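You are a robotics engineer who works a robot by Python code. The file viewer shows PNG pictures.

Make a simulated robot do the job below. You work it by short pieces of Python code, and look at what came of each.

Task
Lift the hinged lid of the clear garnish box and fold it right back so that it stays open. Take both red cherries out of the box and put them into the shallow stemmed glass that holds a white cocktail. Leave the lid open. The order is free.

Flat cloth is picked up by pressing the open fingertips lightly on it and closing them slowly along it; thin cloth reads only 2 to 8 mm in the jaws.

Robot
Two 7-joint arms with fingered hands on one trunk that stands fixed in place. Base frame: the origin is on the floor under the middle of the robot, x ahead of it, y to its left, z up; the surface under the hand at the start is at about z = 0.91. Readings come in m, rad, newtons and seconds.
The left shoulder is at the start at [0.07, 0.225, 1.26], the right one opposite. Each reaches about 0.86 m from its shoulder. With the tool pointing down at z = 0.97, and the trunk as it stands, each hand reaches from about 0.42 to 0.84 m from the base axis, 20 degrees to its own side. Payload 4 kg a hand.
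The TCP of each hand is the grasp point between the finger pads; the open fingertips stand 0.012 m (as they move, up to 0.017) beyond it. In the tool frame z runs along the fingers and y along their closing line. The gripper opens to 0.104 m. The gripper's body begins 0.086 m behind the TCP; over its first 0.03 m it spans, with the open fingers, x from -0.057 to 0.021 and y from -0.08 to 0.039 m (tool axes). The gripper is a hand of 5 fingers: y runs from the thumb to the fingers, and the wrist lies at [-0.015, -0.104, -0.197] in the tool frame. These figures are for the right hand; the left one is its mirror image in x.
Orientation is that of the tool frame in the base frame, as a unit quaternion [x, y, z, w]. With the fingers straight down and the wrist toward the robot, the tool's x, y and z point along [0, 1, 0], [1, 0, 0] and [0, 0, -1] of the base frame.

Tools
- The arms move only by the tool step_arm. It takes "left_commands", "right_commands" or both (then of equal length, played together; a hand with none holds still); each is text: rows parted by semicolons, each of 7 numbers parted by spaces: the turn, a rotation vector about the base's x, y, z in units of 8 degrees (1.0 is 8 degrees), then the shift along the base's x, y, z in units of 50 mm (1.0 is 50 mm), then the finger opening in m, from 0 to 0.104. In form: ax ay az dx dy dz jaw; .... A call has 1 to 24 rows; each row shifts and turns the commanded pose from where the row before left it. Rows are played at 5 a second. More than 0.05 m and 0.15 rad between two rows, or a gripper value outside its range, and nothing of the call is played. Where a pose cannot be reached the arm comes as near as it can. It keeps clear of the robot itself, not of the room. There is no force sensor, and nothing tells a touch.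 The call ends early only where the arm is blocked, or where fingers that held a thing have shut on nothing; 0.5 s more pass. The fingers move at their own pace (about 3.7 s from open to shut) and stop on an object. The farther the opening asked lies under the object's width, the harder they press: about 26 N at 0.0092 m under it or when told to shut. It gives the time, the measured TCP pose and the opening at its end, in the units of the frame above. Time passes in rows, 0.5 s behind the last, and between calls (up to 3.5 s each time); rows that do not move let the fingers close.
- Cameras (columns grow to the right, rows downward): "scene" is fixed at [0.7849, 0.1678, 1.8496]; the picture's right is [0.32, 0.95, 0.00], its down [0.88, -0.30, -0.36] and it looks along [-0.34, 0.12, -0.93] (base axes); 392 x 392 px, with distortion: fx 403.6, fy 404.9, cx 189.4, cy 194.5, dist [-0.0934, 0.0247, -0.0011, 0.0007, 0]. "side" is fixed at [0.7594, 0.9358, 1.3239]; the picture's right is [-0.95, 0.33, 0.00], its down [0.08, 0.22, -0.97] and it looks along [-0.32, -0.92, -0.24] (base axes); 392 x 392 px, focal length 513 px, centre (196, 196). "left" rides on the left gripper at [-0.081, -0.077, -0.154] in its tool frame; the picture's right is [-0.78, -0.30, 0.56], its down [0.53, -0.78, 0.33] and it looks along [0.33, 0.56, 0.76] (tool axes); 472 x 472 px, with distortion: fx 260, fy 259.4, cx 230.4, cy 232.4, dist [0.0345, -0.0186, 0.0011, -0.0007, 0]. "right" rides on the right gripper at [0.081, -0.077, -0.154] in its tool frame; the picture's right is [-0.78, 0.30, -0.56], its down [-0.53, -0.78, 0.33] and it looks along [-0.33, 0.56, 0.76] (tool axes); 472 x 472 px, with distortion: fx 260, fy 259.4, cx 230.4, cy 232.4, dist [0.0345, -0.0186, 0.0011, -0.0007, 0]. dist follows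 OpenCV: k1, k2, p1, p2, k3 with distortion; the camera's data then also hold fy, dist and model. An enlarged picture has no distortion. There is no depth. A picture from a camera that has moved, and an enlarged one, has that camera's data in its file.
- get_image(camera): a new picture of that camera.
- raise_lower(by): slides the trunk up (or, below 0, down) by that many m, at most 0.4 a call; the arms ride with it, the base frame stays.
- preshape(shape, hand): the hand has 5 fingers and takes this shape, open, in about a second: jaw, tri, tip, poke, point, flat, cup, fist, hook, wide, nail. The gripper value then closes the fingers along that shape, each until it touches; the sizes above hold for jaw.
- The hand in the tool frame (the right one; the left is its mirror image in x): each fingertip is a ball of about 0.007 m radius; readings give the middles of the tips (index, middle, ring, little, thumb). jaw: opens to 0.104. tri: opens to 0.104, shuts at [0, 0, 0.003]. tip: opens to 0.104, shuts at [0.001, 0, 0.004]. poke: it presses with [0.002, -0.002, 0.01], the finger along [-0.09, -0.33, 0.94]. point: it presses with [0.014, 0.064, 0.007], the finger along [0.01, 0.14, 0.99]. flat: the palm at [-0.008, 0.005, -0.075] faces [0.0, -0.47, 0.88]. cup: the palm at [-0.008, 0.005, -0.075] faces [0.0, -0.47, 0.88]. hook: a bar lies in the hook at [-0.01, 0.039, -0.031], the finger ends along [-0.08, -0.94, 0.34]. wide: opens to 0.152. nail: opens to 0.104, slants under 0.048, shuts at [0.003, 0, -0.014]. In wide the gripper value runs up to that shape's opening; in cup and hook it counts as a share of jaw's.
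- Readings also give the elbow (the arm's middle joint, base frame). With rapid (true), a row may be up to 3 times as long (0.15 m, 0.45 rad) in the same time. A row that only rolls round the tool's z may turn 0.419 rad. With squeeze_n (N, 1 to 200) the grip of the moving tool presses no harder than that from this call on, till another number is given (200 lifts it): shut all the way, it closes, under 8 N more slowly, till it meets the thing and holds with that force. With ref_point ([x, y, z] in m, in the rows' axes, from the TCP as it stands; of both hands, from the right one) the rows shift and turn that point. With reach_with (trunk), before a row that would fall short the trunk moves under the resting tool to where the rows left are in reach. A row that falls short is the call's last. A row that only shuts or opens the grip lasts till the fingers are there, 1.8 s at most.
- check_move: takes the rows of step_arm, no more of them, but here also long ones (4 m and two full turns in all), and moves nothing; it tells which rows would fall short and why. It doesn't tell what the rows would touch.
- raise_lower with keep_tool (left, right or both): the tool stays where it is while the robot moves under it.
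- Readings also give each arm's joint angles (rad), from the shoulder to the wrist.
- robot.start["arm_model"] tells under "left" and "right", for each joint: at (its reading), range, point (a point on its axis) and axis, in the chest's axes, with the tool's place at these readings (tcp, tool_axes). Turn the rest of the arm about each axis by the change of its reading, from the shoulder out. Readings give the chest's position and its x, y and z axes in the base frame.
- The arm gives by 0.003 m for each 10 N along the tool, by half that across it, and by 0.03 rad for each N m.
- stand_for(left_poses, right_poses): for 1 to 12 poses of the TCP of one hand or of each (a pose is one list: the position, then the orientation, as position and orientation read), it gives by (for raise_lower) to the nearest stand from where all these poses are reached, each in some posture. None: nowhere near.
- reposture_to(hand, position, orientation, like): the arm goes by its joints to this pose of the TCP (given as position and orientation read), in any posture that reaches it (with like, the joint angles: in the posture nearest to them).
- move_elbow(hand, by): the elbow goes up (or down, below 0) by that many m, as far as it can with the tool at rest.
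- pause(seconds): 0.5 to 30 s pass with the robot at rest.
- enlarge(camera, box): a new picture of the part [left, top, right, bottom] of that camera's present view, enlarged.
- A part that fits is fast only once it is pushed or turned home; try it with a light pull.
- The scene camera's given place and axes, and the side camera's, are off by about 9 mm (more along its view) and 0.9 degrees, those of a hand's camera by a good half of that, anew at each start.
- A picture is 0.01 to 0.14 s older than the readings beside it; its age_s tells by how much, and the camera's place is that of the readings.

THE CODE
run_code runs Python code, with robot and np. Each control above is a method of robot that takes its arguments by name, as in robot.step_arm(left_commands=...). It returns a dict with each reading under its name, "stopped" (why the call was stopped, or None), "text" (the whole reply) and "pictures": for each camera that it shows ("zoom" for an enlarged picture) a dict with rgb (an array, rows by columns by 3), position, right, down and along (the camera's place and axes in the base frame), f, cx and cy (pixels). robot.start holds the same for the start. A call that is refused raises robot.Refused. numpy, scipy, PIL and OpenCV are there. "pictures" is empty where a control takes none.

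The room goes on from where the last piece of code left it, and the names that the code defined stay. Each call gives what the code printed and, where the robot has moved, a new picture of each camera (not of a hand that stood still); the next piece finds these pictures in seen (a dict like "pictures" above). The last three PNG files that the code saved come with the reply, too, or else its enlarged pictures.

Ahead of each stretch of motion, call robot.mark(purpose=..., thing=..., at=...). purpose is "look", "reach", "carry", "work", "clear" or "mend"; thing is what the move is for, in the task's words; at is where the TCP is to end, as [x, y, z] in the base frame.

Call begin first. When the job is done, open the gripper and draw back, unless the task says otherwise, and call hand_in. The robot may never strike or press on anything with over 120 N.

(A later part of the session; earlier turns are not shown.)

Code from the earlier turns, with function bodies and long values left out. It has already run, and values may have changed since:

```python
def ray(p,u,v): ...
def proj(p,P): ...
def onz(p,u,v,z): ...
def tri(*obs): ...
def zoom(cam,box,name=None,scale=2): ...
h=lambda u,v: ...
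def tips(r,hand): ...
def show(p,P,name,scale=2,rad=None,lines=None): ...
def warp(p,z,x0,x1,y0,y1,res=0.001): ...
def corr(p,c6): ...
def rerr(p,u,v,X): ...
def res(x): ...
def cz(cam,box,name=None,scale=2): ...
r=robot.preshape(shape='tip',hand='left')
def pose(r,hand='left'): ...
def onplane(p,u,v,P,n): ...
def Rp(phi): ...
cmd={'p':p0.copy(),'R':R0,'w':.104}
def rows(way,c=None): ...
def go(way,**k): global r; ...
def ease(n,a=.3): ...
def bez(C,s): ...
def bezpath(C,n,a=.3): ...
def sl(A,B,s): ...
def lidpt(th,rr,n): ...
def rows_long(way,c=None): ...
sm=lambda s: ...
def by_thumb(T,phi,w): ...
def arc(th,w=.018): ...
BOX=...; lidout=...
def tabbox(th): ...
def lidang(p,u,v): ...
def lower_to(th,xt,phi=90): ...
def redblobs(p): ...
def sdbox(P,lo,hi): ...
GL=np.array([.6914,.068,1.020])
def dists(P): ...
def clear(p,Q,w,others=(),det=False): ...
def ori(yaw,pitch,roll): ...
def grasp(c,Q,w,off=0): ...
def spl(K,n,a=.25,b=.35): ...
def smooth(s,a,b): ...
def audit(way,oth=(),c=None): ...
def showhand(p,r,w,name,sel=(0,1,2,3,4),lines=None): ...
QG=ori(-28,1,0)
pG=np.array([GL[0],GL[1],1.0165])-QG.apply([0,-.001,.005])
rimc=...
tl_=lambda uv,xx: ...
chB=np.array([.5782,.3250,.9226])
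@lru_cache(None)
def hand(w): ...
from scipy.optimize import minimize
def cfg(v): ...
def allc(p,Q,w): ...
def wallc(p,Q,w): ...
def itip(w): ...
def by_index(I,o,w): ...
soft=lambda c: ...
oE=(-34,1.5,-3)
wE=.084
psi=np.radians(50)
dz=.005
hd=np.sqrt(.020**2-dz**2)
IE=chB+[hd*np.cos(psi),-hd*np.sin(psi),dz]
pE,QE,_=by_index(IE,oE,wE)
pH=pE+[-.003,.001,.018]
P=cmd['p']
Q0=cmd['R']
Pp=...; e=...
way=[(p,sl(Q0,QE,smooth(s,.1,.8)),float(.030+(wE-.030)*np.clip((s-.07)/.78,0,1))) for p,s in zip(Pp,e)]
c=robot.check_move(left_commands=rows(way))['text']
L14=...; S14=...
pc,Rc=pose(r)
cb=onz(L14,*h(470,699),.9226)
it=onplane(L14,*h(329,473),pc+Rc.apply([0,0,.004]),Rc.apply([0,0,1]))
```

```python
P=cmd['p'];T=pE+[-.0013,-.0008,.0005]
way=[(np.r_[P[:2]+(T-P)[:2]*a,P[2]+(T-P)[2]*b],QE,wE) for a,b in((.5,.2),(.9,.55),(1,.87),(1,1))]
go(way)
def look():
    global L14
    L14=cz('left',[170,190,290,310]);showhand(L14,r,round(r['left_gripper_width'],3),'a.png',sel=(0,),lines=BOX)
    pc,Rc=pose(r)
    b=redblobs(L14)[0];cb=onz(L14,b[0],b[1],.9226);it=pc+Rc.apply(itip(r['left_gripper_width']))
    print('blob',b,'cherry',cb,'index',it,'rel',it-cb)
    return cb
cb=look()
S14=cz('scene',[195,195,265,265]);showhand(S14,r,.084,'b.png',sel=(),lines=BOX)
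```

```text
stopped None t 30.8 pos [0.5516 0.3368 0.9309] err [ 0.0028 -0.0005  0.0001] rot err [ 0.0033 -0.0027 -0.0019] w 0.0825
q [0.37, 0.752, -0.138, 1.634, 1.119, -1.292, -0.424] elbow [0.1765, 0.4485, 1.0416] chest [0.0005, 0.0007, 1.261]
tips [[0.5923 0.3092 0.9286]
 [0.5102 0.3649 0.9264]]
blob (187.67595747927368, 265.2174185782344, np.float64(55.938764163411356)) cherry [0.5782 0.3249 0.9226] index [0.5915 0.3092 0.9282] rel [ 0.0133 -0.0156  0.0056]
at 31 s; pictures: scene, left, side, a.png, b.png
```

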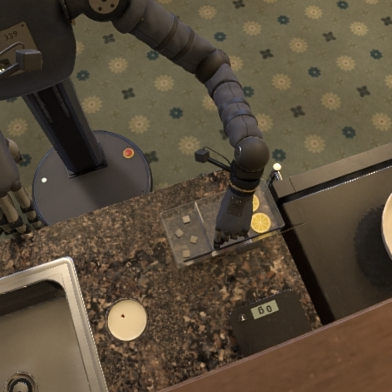

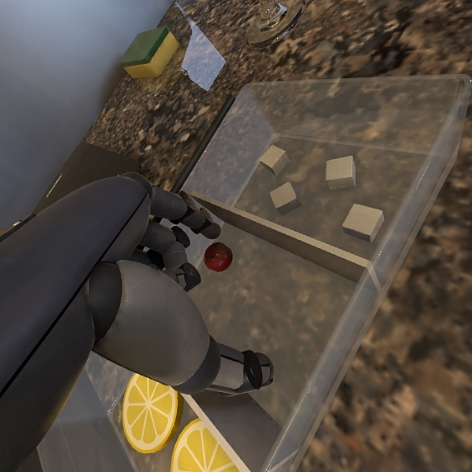

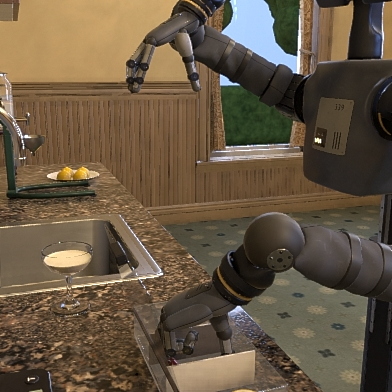

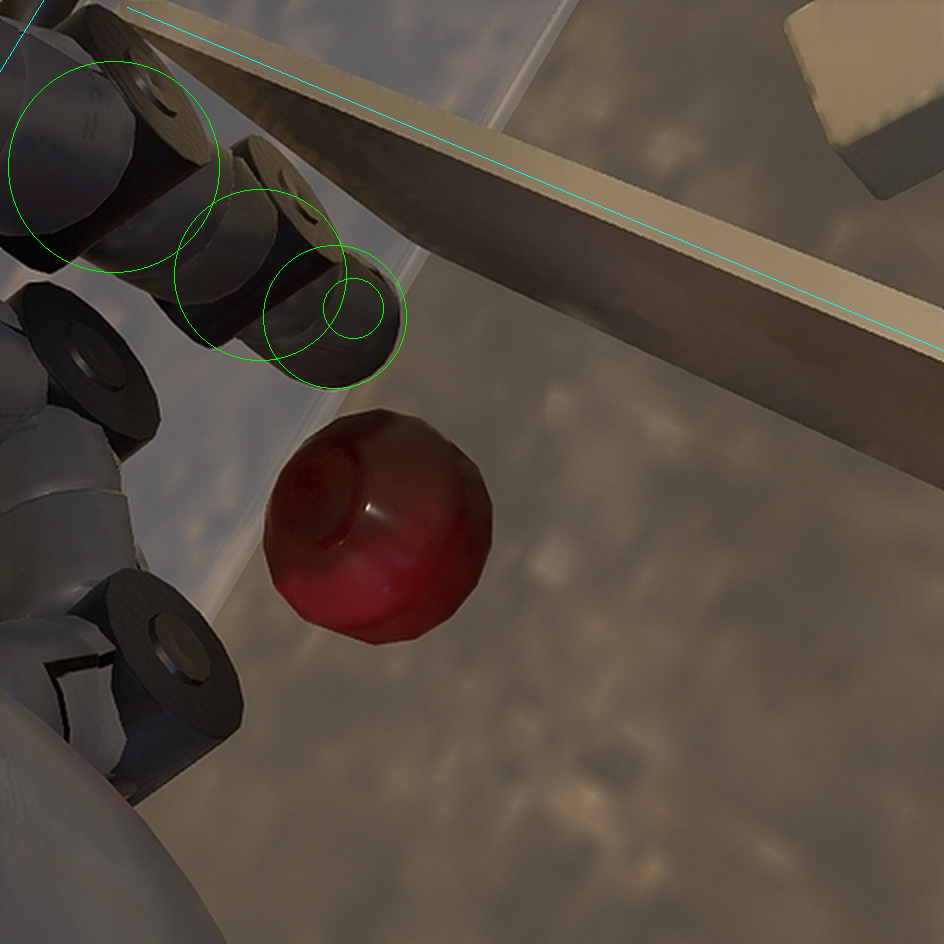

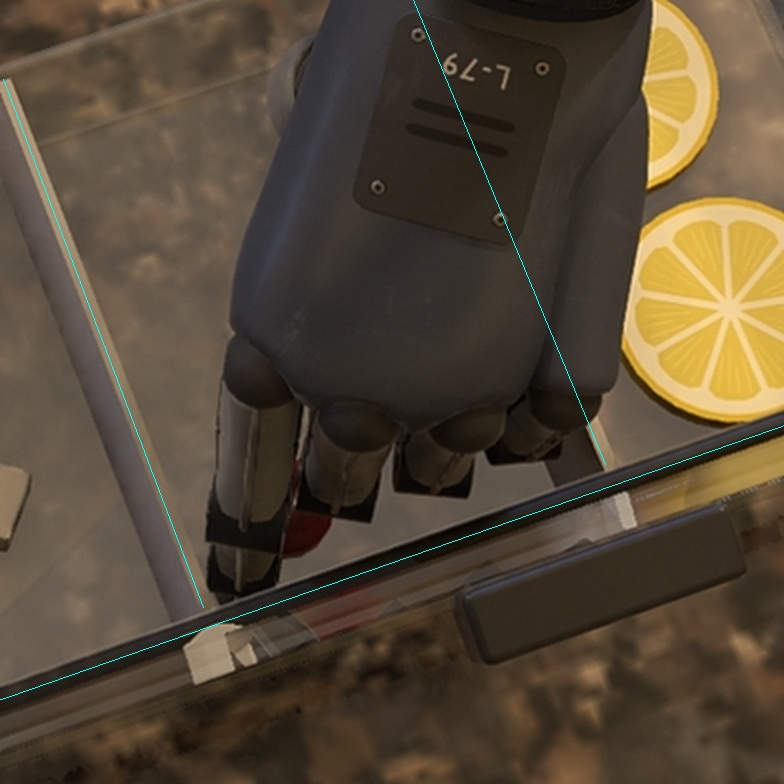

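```python
bias=np.array([-.0024,.0005,0])
u=np.array([-np.cos(np.radians(39)),np.sin(np.radians(39)),0])
oG=np.array([-19,8,17.]);oE_=np.array(oE,float)
way=[]
I0=cb+[.0135,-.0125,.0045]
p,Q,w=by_index(I0,oE_,.084);way.append((p,Q,w))
N=11
for i,s in enumerate(np.linspace(0,1,N+1)[1:]):
    d=.018*(1-(1-s)**1.25);el=np.radians(12+50*d/.018)
    I=cb+u*d-u*.0178*np.cos(el)+[0,0,.0178*np.sin(el)]
    way.append(by_index(I,oE_+(oG-oE_)*s,.084-.040*s))
audit(way,[],{'p':cmd['p']-bias,'R':cmd['R'],'w':.084})
print([round(wallc(*w_)[1],4) for w_ in way])
print(robot.check_move(left_commands=rows([(p+bias,Q,w) for p,Q,w in way]))['text'])
```

```text
[0.5512 0.3403 0.9298] w 0.084 2.1 {'d1': (7.7, (0, 2)), 'd2': (5.6, (4, 1)), 'far': (2.1, (0, 0)), 'lid': (6.1, (3, 2))}
[0.55   0.3414 0.9303] w 0.080 2.6 {'d1': (9.2, (0, 2)), 'd2': (6.9, (4, 1)), 'far': (4.0, (0, 0)), 'lid': (8.8, (3, 1))}
[0.5489 0.341  0.9314] w 0.077 4.5 {'d1': (9.2, (0, 2)), 'd2': (9.7, (4, 1)), 'far': (6.0, (0, 0)), 'lid': (11.3, (3, 1))}
[0.5477 0.3407 0.9326] w 0.073 6.5 {'d1': (9.4, (0, 2)), 'd2': (12.4, (4, 1)), 'far': (8.1, (0, 0)), 'lid': (14.1, (3, 1))}
[0.5466 0.3406 0.9336] w 0.069 8.6 {'d1': (9.8, (0, 2)), 'far': (10.1, (0, 0))}
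[0.5455 0.3405 0.9346] w 0.066 9.9 {'d1': (10.2, (0, 2)), 'far': (12.3, (0, 0)), 'near': (13.5, (1, 2))}
[0.5445 0.3404 0.9354] w 0.062 10.3 {'d1': (10.6, (0, 2)), 'far': (14.2, (0, 1)), 'near': (11.7, (1, 2))}
[0.5437 0.3404 0.9362] w 0.059 10.1 {'d1': (11.1, (0, 2)), 'near': (10.1, (1, 2))}
[0.5429 0.3404 0.9368] w 0.055 8.6 {'d1': (11.5, (0, 2)), 'near': (8.6, (1, 2))}
[0.5423 0.3403 0.9374] w 0.051 7.4 {'d1': (11.8, (0, 2)), 'near': (7.4, (1, 2))}
[0.5421 0.3402 0.9378] w 0.048 6.7 {'d1': (12.1, (0, 2)), 'near': (6.7, (1, 2))}
[0.5424 0.3397 0.9381] w 0.044 6.7 {'d1': (12.1, (0, 2)), 'near': (6.9, (1, 2))}
[np.float64(0.9173), np.float64(0.9173), np.float64(0.9181), np.float64(0.9188), np.float64(0.9195), np.float64(0.9201), np.float64(0.9207), np.float64(0.9213), np.float64(0.9217), np.float64(0.9221), np.float64(0.9225), np.float64(0.9227)]
every row is in reach
left fingertips at the last pose, as now bent (base frame): [[0.588, 0.325, 0.941], [0.53, 0.337, 0.986], [0.529, 0.352, 0.998], [0.53, 0.362, 1.007], [0.495, 0.356, 0.928]]
at 31 s; pictures: scene, side
```

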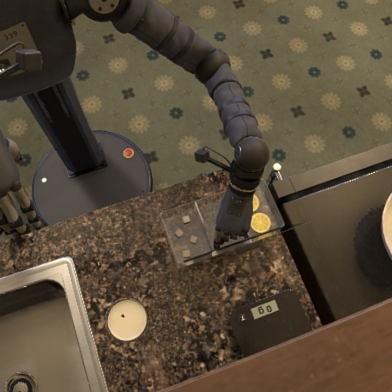

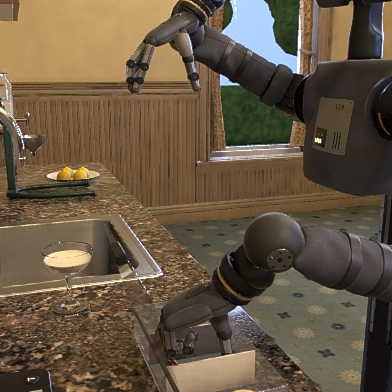

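```python
oG=np.array([-20,5.5,15.]);way=way[:1]
for s in np.linspace(0,1,N+1)[1:]:
    d=.018*(1-(1-s)**1.25);el=np.radians(12+47*d/.018)
    I=cb+u*d-u*.0178*np.cos(el)+[0,0,.0178*np.sin(el)]
    way.append(by_index(I,oE_+(oG-oE_)*s,.084-.040*s))
way=[(p+bias,Q,w) for p,Q,w in way]
robot.mark(purpose='work',thing='second red cherry',at=list(map(float,way[-1][0])))
go(way)
print(r['left_fingertips'])
L14=cz('left',[150,190,330,370]);showhand(L14,r,round(r['left_gripper_width'],3),'a.png',sel=(0,),lines=BOX)
for b in redblobs(L14): print(b,onz(L14,b[0],b[1],.9226))
S14=cz('scene',[195,195,265,265]);showhand(S14,r,.084,'b.png',sel=(),lines=BOX)
```

```text
stopped None t 33.7 pos [0.5406 0.3391 0.9394] err [-0.0002 -0.0012  0.0004] rot err [-0.0007 -0.0053 -0.0002] w 0.0428
q [0.187, 0.73, -0.134, 1.963, 0.564, -1.203, -0.044] elbow [0.1378, 0.4438, 1.0192] chest [0.0004, 0.0007, 1.261]
tips [[0.5686 0.3301 0.9379]
 [0.5131 0.3497 0.934 ]]
[[-0.0001, 0.0291, 0.0046], [0.0093, -0.0044, -0.0467], [0.025, -0.0064, -0.0549], [0.0369, -0.0081, -0.0609], [-0.0001, -0.0299, 0.0024]]
(220.6835043116265, 220.1200564971751, np.float64(37.77964438223469)) [0.5602 0.34   0.9226]
(238.4414414414414, 344.97297297297297, np.float64(2.4266711549775604)) [0.5301 0.3571 0.9226]
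at 34 s; pictures: scene, left, side, a.png, b.png
```

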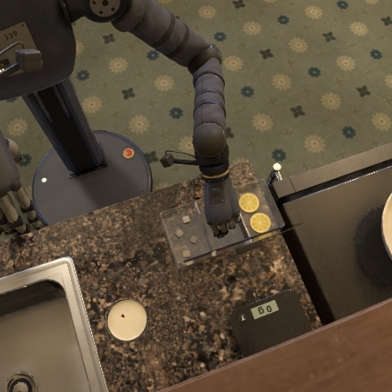

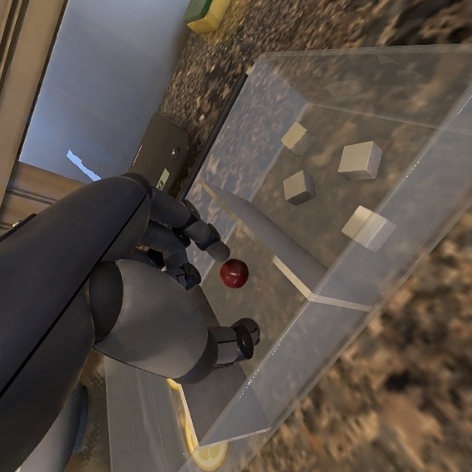

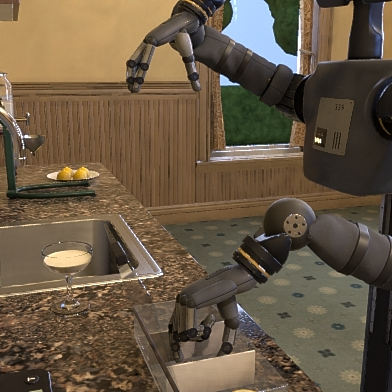

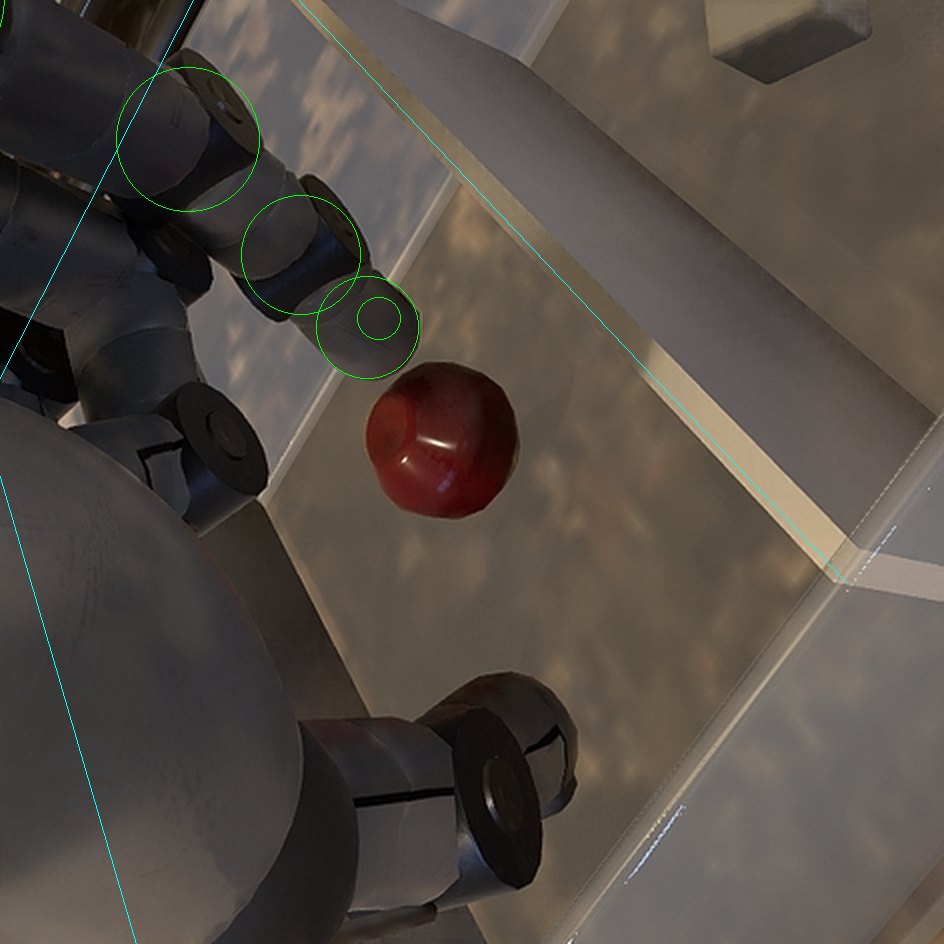

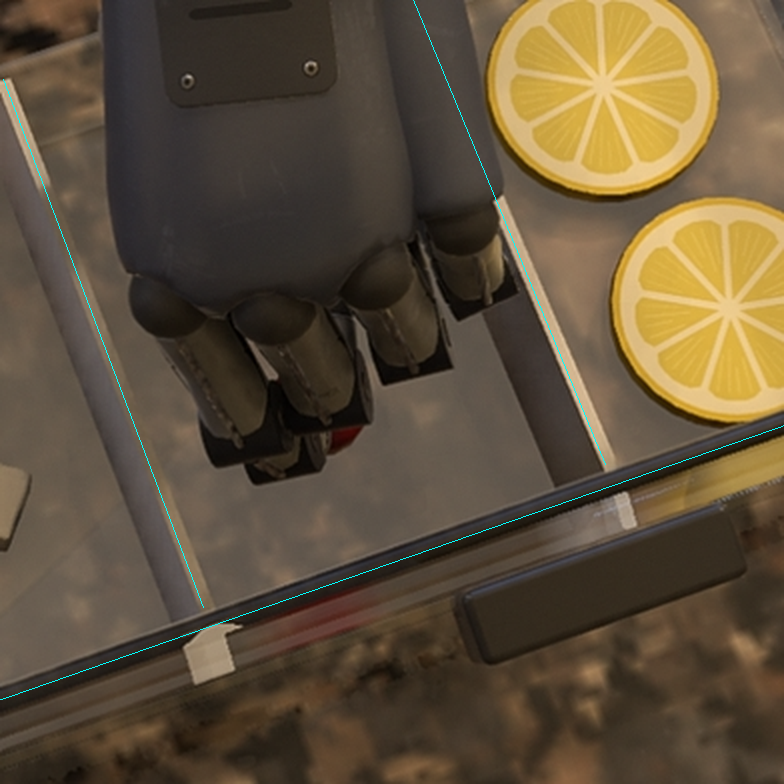

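```python
cB=np.array([.5603,.3400,.9226])
QB=ori(-19,5.5,19);pB=cB+[0,0,.0012]-QB.apply([0,0,.0038])
print(clear(pB,QB,.030,[cB],True),wallc(pB,QB,.030)[1])
T=pB+[-.0012,.0007,-.0002];P=cmd['p'];Q0=cmd['R']
way=[(np.r_[P[:2]+(T-P)[:2]*a,P[2]+(T-P)[2]*b],sl(Q0,QB,a),w) for a,b,w in((.2,.02,.0405),(.5,.15,.037),(.78,.42,.0335),(.94,.75,.030),(1,.95,.030),(1,1,.030))]
audit(way,[cB])
if min(clear(p,Q,w,[cB]) for p,Q,w in way)>.002:
    robot.mark(purpose='reach',thing='second red cherry',at=list(map(float,pB)))
    go(way)
    L14=cz('left',[170,220,320,370]);show(L14,tips(r,'left')[[0,4]],'a.png',rad=.007,lines=BOX)
    for b in redblobs(L14): print(b,onz(L14,b[0],b[1],.9226))
    S14=cz('scene',[195,195,265,265]);showhand(S14,r,.084,'b.png',sel=(),lines=BOX)
```

```text
{'d1': (5.9, (0, 3)), 'far': (6.1, (2, 1)), 'lid': (8.8, (2, 1)), 'ch0': (4.3, (0, 0))} 0.914074697415811
[0.5443 0.3402 0.9387] w 0.041 2.0 {'d1': (12.3, (0, 2)), 'near': (12.4, (1, 2)), 'ch0': (2.2, (0, 0))}
[0.5496 0.34   0.9372] w 0.037 2.3 {'d1': (11.2, (0, 2)), 'ch0': (3.0, (0, 0))}
[0.5545 0.3398 0.934 ] w 0.034 2.9 {'d1': (9.3, (0, 2)), 'far': (11.6, (2, 1)), 'lid': (13.6, (2, 1)), 'ch0': (3.3, (0, 0))}
[0.5573 0.3397 0.9301] w 0.030 2.6 {'d1': (8.0, (0, 3)), 'far': (8.4, (2, 1)), 'lid': (10.7, (2, 1)), 'ch0': (2.6, (0, 0))}
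[0.5584 0.3396 0.9278] w 0.030 2.6 {'d1': (6.7, (0, 3)), 'far': (7.3, (2, 1)), 'lid': (9.9, (2, 1)), 'ch0': (3.0, (0, 0))}
[0.5584 0.3396 0.9272] w 0.030 2.9 {'d1': (6.5, (0, 3)), 'far': (7.3, (2, 1)), 'lid': (10.0, (2, 1)), 'ch0': (2.9, (0, 0))}
stopped None t 35.3 pos [0.5592 0.3381 0.9282] err [ 0.0008 -0.0015  0.001 ] rot err [ 0.0024 -0.0037 -0.0018] w 0.029
q [0.234, 0.686, -0.201, 1.911, 0.436, -1.189, -0.035] elbow [0.1497, 0.4308, 1.0109] chest [0.0004, 0.0004, 1.261]
tips [[0.5796 0.3324 0.9265]
 [0.5408 0.3445 0.9242]]
(194.95981634974808, 224.45079635949944, np.float64(51.101999043597296)) [0.5599 0.343  0.9226]
(160.46702317290553, 293.74420677361854, np.float64(7.715176518808164)) [0.558  0.3613 0.9226]
at 35 s; pictures: scene, left, side, a.png, b.png
```

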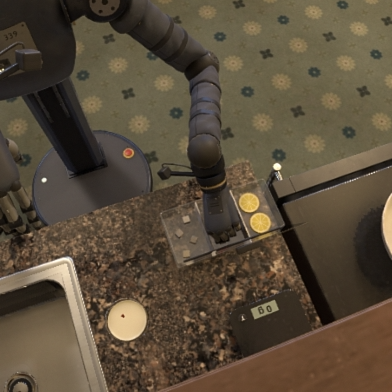

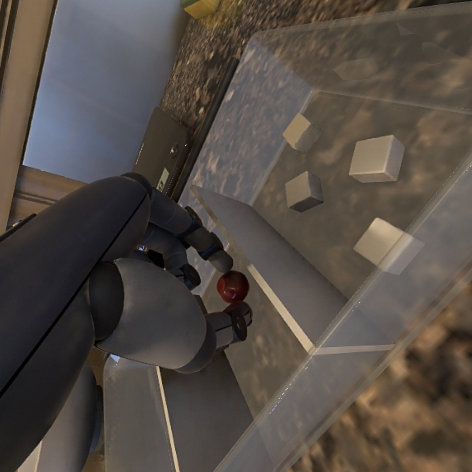

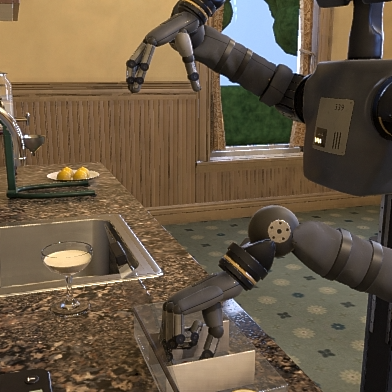

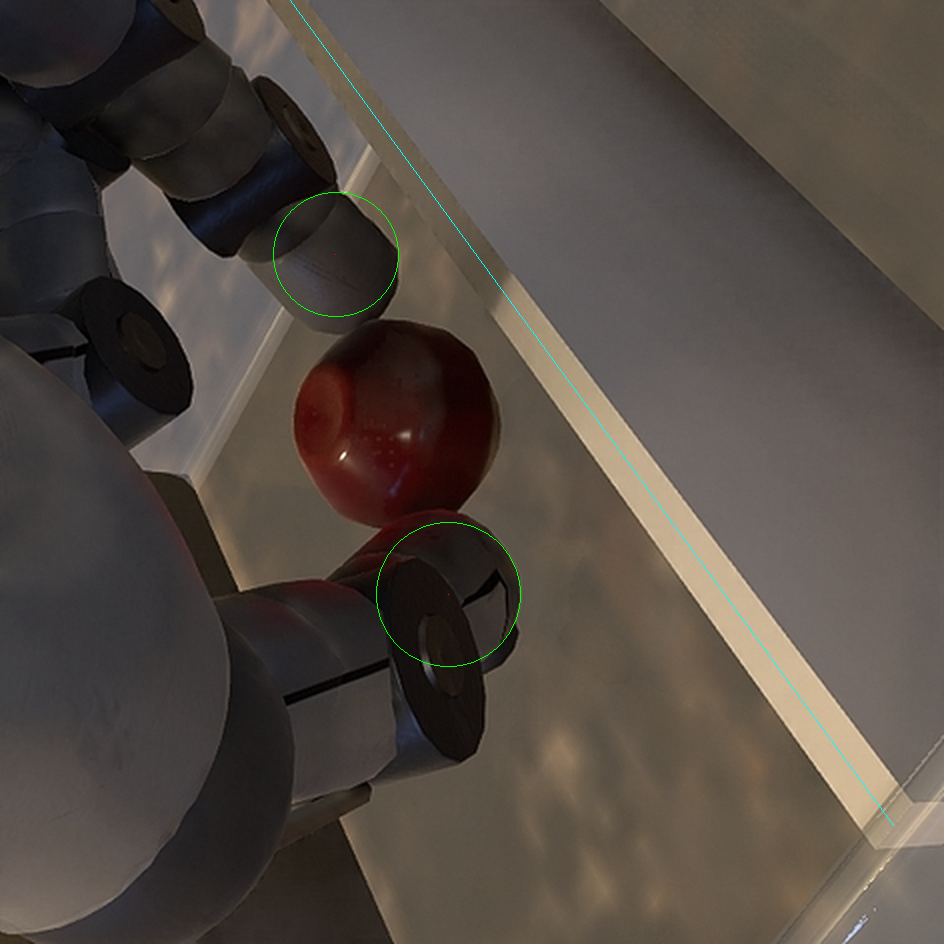

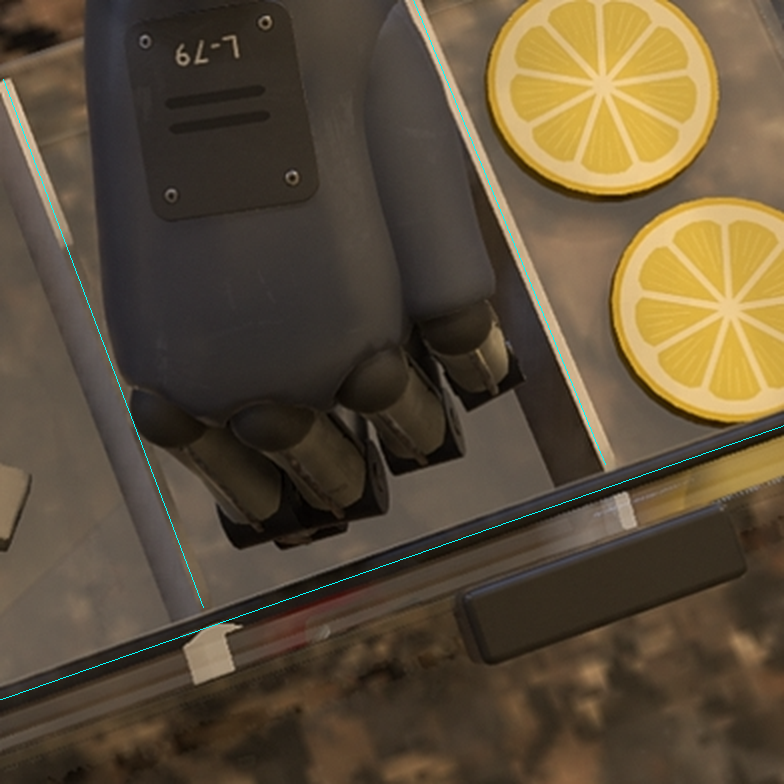

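```python
print(onz(L14,*h(397,423),.9226))
p2=cmd['p']+[.0007,.002,-.001]
go([(p2,QB,0.0)]*3,squeeze_n=4)
S15=cz('scene',[95,288,160,353],'b.png')
bl=redblobs(S15)
c1=onz(S15,bl[0][0],bl[0][1],1.002);print('first cherry',c1,c1-GL)
if .013<r['left_gripper_width']<.023:
    robot.mark(purpose='carry',thing='second red cherry',at=list(map(float,pG+[.006,.011,0])))
    P=cmd['p']
    Pp,e=spl([P,P+[-.003,0,.035],[.553,.333,1.005]],6,.45,.25)
    way=[(p,sl(QB,QG,.2*smooth(s,.4,1.1)),0.0) for p,s in zip(Pp,e)]
    audit(way)
    go(way)
L14=cz('left',[170,220,320,370]);show(L14,tips(r,'left')[[0,4]],'a.png',rad=.007,lines=BOX)
```

```text
[0.5612 0.3404 0.9226]
stopped None t 36.4 pos [0.5602 0.3408 0.9281] err [ 0.0011 -0.0008  0.0019] rot err [ 0.0027 -0.0014  0.0014] w 0.0195
q [0.236, 0.688, -0.201, 1.906, 0.44, -1.189, -0.038] elbow [0.1497, 0.4308, 1.0109] chest [-0.0015, -0.0009, 1.2596]
tips [[0.576  0.336  0.926 ]
 [0.5464 0.3477 0.9241]]
first cherry [0.6803 0.0618 1.002 ] [-0.0111 -0.0062 -0.018 ]
[0.5587 0.3416 0.93  ] w 0.000 6.7 {'d1': (10.2, (0, 3)), 'far': (7.0, (2, 1)), 'lid': (9.3, (2, 1))}
[0.5577 0.3416 0.9414] w 0.000 7.6 {'far': (11.9, (2, 1)), 'lid': (12.5, (2, 1))}
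[0.5562 0.3416 0.96  ] w 0.000 14.0 {}
[0.5546 0.3396 0.9803] w 0.000 19.4 {}
[0.5534 0.335  0.9985] w 0.000 25.6 {}
[0.553 0.333 1.005] w 0.000 30.8 {}
stopped None t 38.1 pos [0.5547 0.3314 1.0046] err [ 0.0017 -0.0016 -0.0004] rot err [ 0.0012 -0.0037  0.0068] w 0.0197
q [0.379, 0.737, -0.161, 1.991, 0.621, -1.405, -0.031] elbow [0.1779, 0.4434, 1.0392] chest [0.0008, 0.0008, 1.2597]
tips [[0.5711 0.3266 1.0035]
 [0.5407 0.3378 1.0005]]
at 38 s; pictures: scene, left, side, b.png, a.png
```

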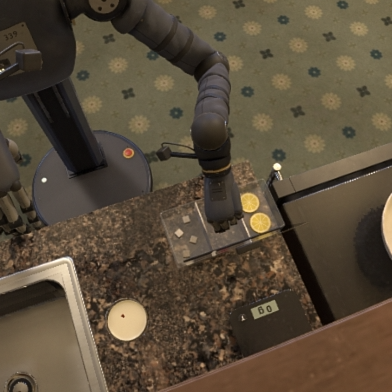

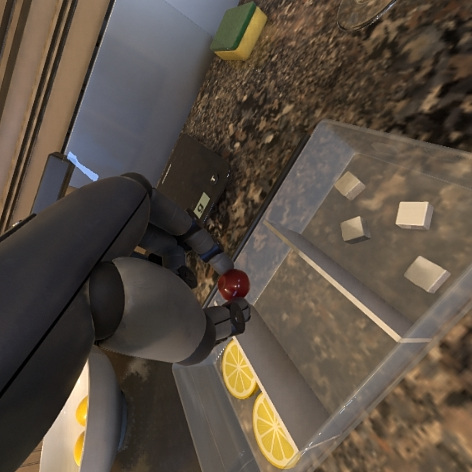

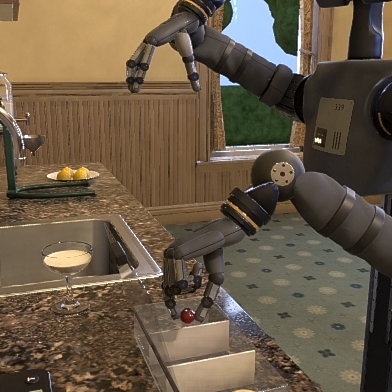

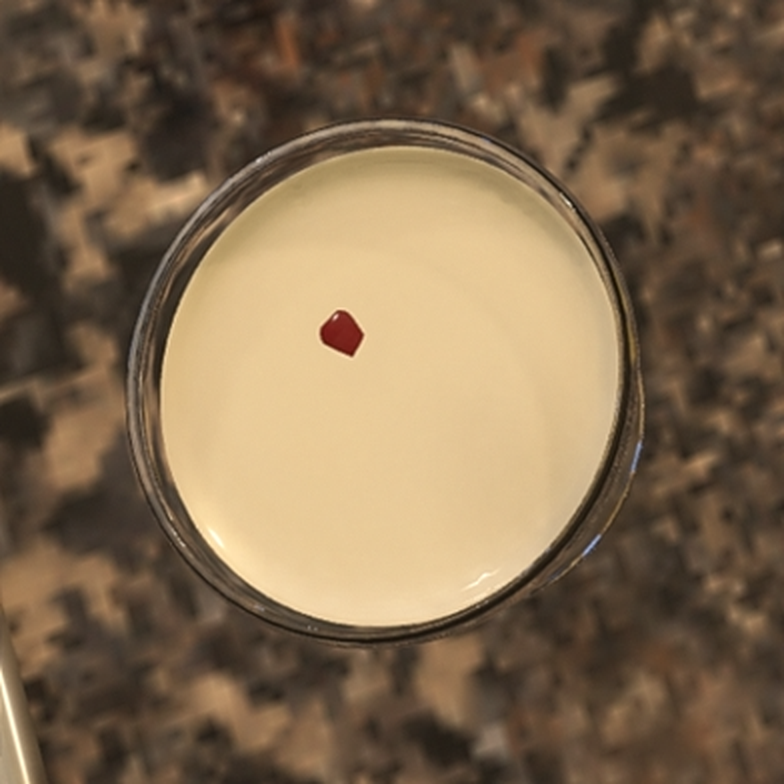

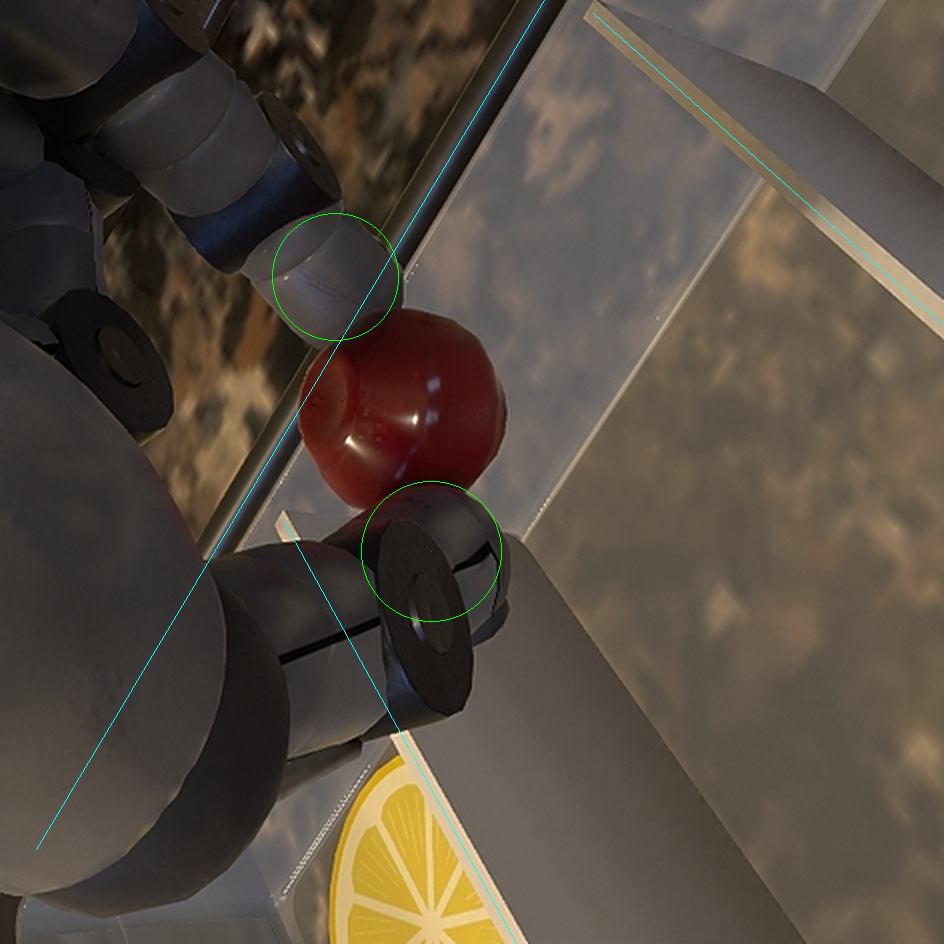

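```python
QG2=ori(-33,1,0);pG2=np.array([GL[0]+.006,GL[1]+.0092,1.0158])-QG2.apply([0,0,.005])+[-.002,0,0]
print(clear(pG2+[.002,0,0],QG2,.030,(),True))
P=cmd['p'];Q0=cmd['R']
Pp,e=spl([P,[.553,.30,1.035],[.562,.22,1.062],[.605,.125,1.068],[.672,.083,1.062],pG2+[-.002,.001,.022],pG2],15,.2,.45)
way=[(p,sl(Q0,QG2,smooth(s,-.1,.9)),0.0) for p,s in zip(Pp,e)]
print([round(clear(p,Q,.021)*1000) for p,Q,w in way])
c=robot.check_move(left_commands=rows(way))['text'];print(c)
if c.startswith('every') and min(clear(p,Q,.021) for p,Q,w in way)>.009:
    robot.mark(purpose='carry',thing='second red cherry',at=list(map(float,pG2)))
    go(way)
    L13=cz('left',[130,170,360,400]);show(L13,tips(r,'left')[[0,4]],'a.png',rad=.007,lines=[rimc])
    D13=cz('side',[10,190,140,320]);show(D13,tips(r,'left')[[0,4]],'b.png',rad=.007,lines=[rimc])
    print(clear(*pose(r),.031,(),True))
```

```text
{'glass': (6.8, (1, 1))}
[33, 36, 40, 40, 36, 28, 23, 39, 35, 36, 27, 18, 12, 10, 9]
every row is in reach
left fingertips at the last pose, as now bent (base frame): [[0.711, 0.067, 1.018], [0.697, 0.086, 1.074], [0.704, 0.101, 1.082], [0.709, 0.111, 1.088], [0.683, 0.085, 1.018]]
stopped None t 41.4 pos [0.6964 0.0771 1.0195] err [ 0.0011 -0.0001 -0.0013] rot err [-0.0034  0.0008 -0.0005] w 0.0209
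q [1.004, 0.178, -0.567, 1.194, 0.684, -1.344, -0.077] elbow [0.3524, 0.2728, 1.0984] chest [0.0009, 0.0008, 1.2601]
tips [[0.7096 0.0679 1.016 ]
 [0.6841 0.0871 1.0157]]
{'glass': (5.5, (1, 1))}
at 41 s; pictures: scene, left, side, a.png, b.png
```

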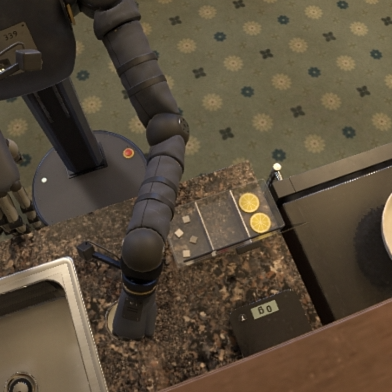

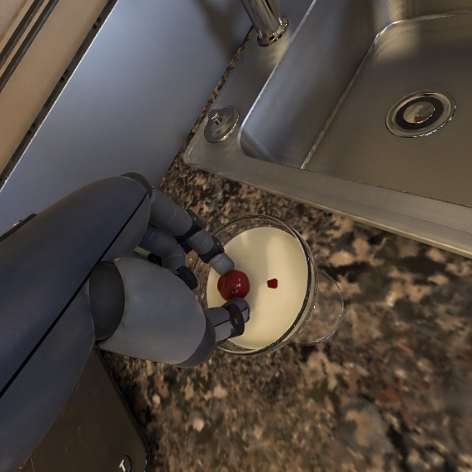

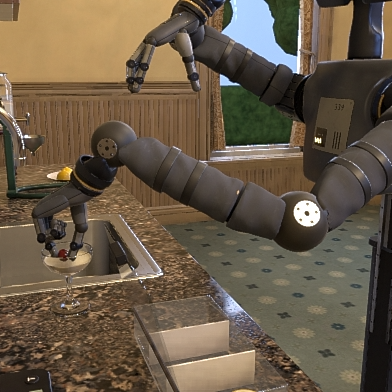

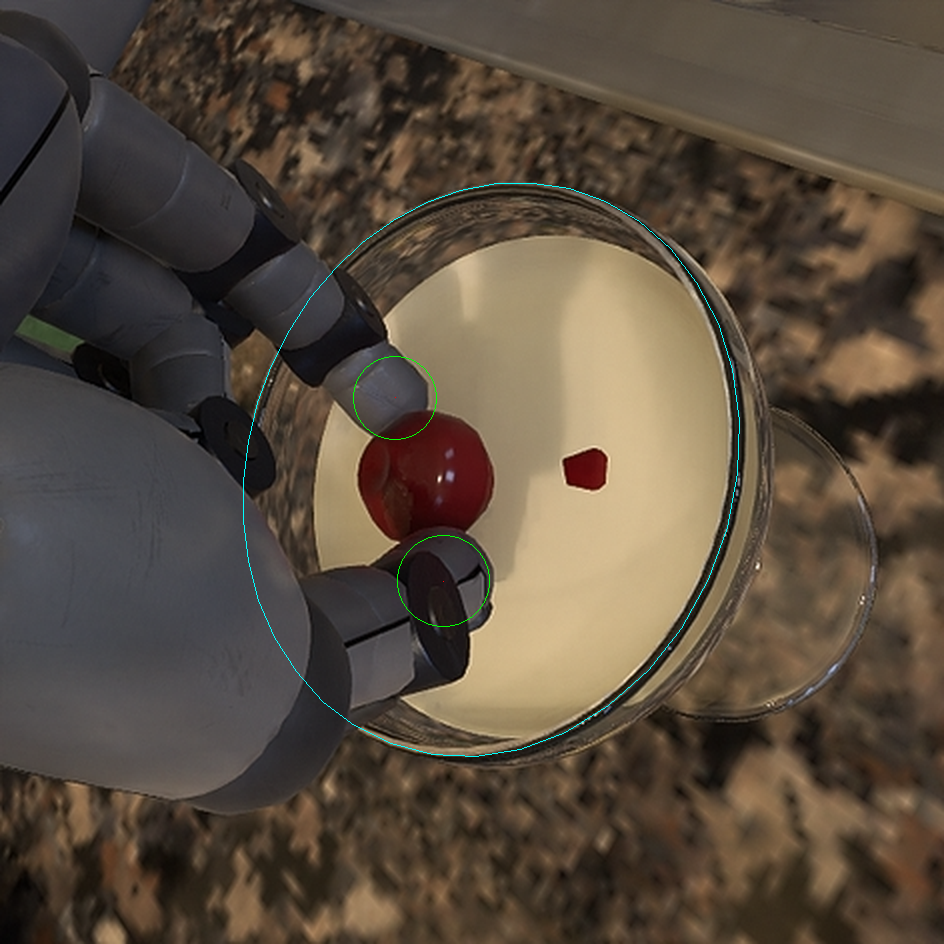

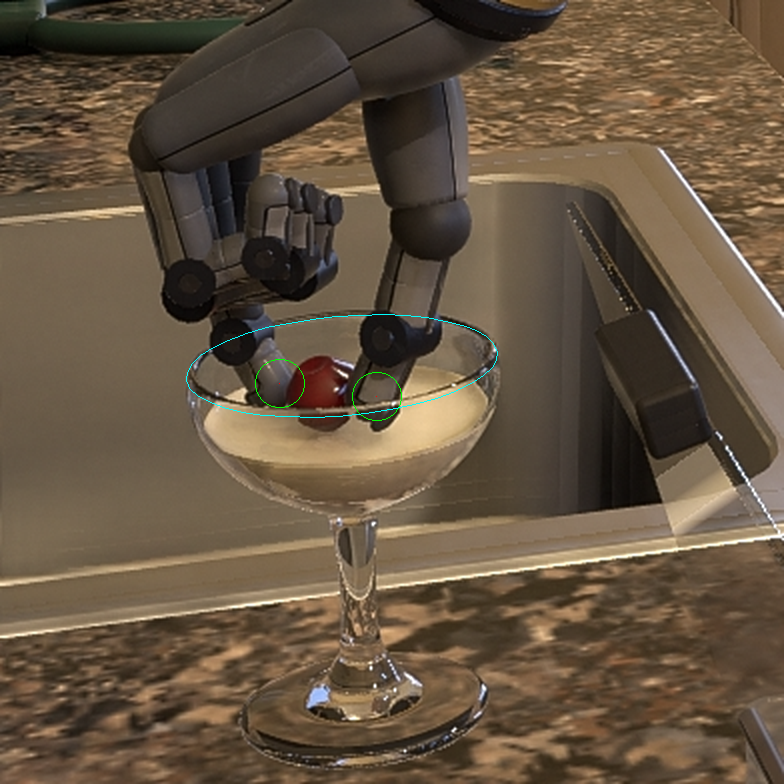

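```python
pEnd=np.array([.52,.19,1.12])
robot.mark(purpose='clear',thing='second red cherry',at=list(map(float,pEnd)))
P=cmd['p']
way=[(P,QG2,.030)]*4
Pp,e=spl([P,P+[-.001,-.001,.028],[.665,.083,1.085],[.59,.125,1.112],pEnd],13,.3,.35)
way+=[(p,QG2,float(.030+.074*np.clip((i-2)/9,0,1))) for i,p in enumerate(Pp)]
print([round(clear(p,Q,w)*1000) for p,Q,w in way])
c=robot.check_move(left_commands=rows(way))['text'];print(c)
if c.startswith('every') and min(clear(p,Q,w) for p,Q,w in way)>.004:
    go(way,squeeze_n=8)
    S15=cz('scene',[95,288,160,353]);show(S15,None,'a.png',lines=[rimc])
    S16=cz('scene',[100,160,300,360]);show(S16,None,'b.png',lines=BOX)
    D16=cz('side',[20,152,260,392]);show(D16,None,'c.png',lines=[lidout(105.1)])
```

```text
[6, 6, 6, 6, 7, 11, 26, 45, 68, 72, 64, 61, 68, 75, 80, 79, 80]
every row is in reach
left fingertips at the last pose, as now bent (base frame): [[0.535, 0.181, 1.117], [0.521, 0.199, 1.174], [0.529, 0.214, 1.181], [0.534, 0.225, 1.187], [0.508, 0.199, 1.117]]
stopped None t 45.8 pos [0.5205 0.1897 1.1199] err [ 0.0005 -0.0003 -0.0001] rot err [-0.0025 -0.001   0.004 ] w 0.0924
q [0.829, 0.623, -0.358, 2.025, 1.012, -1.752, 0.197] elbow [0.2846, 0.4117, 1.0888] chest [0.0016, 0.0008, 1.2602]
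tips [[0.5701 0.1584 1.1188]
 [0.471  0.2217 1.1157]]
at 47 s; pictures: scene, left, side, a.png, b.png, c.png
```

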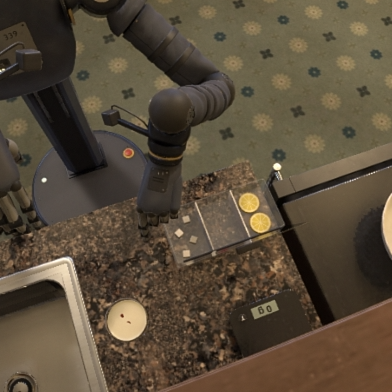

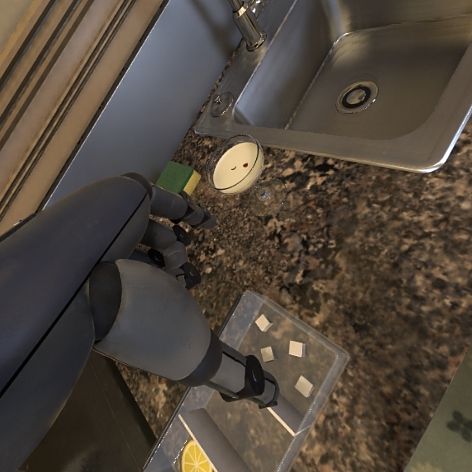

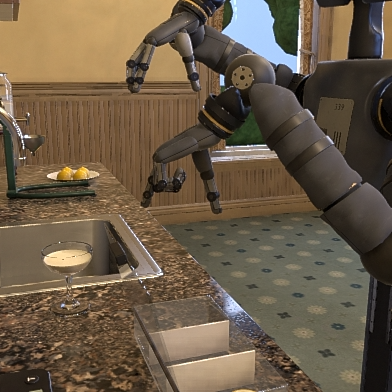

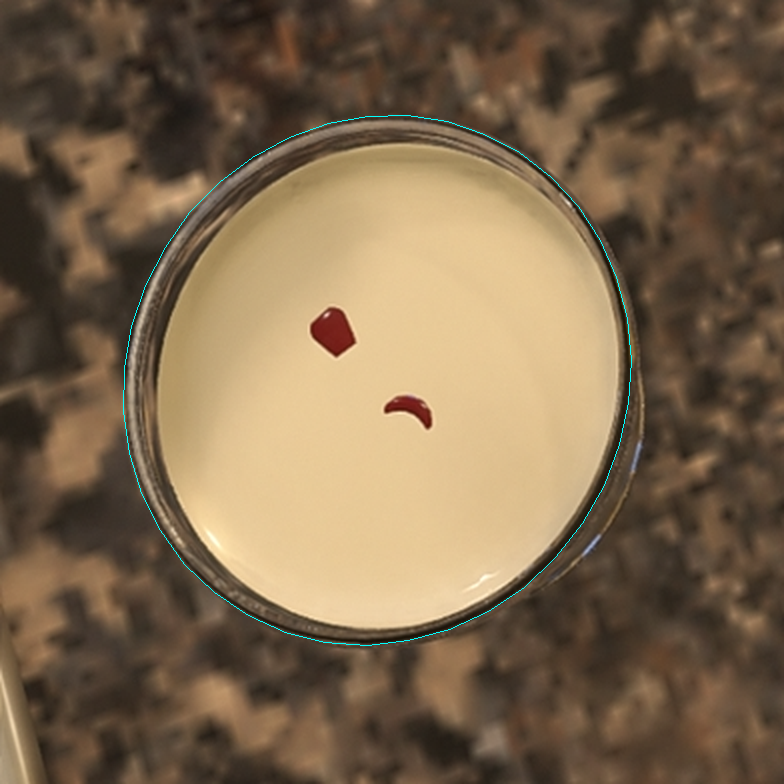

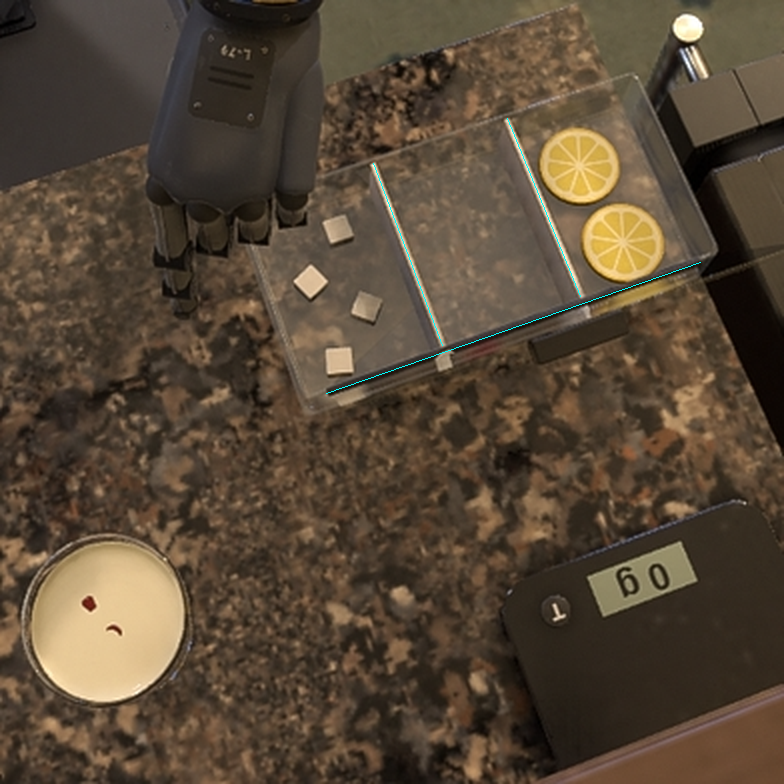

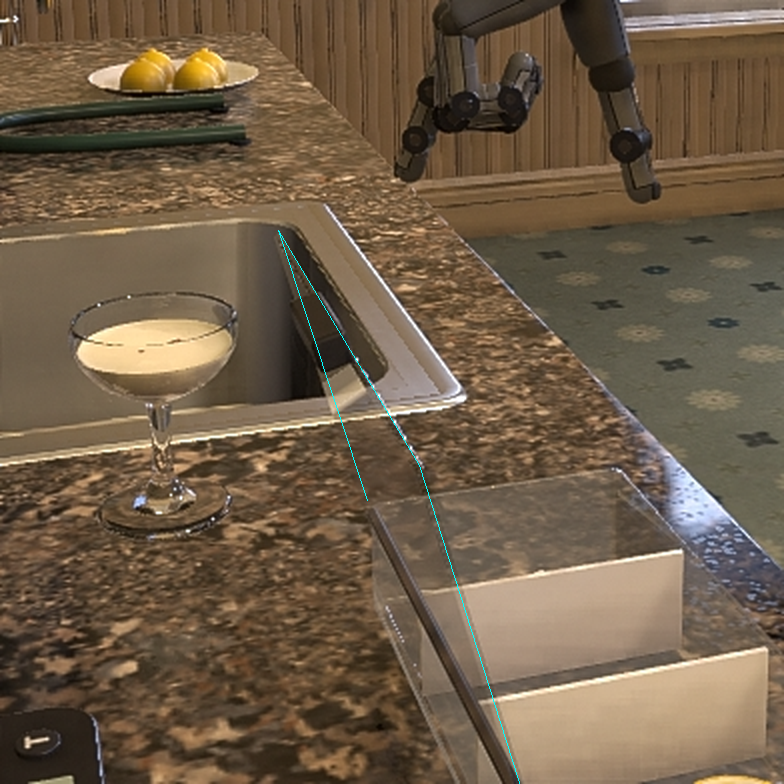

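Request:
hand_in()

```text
Handed in.
```

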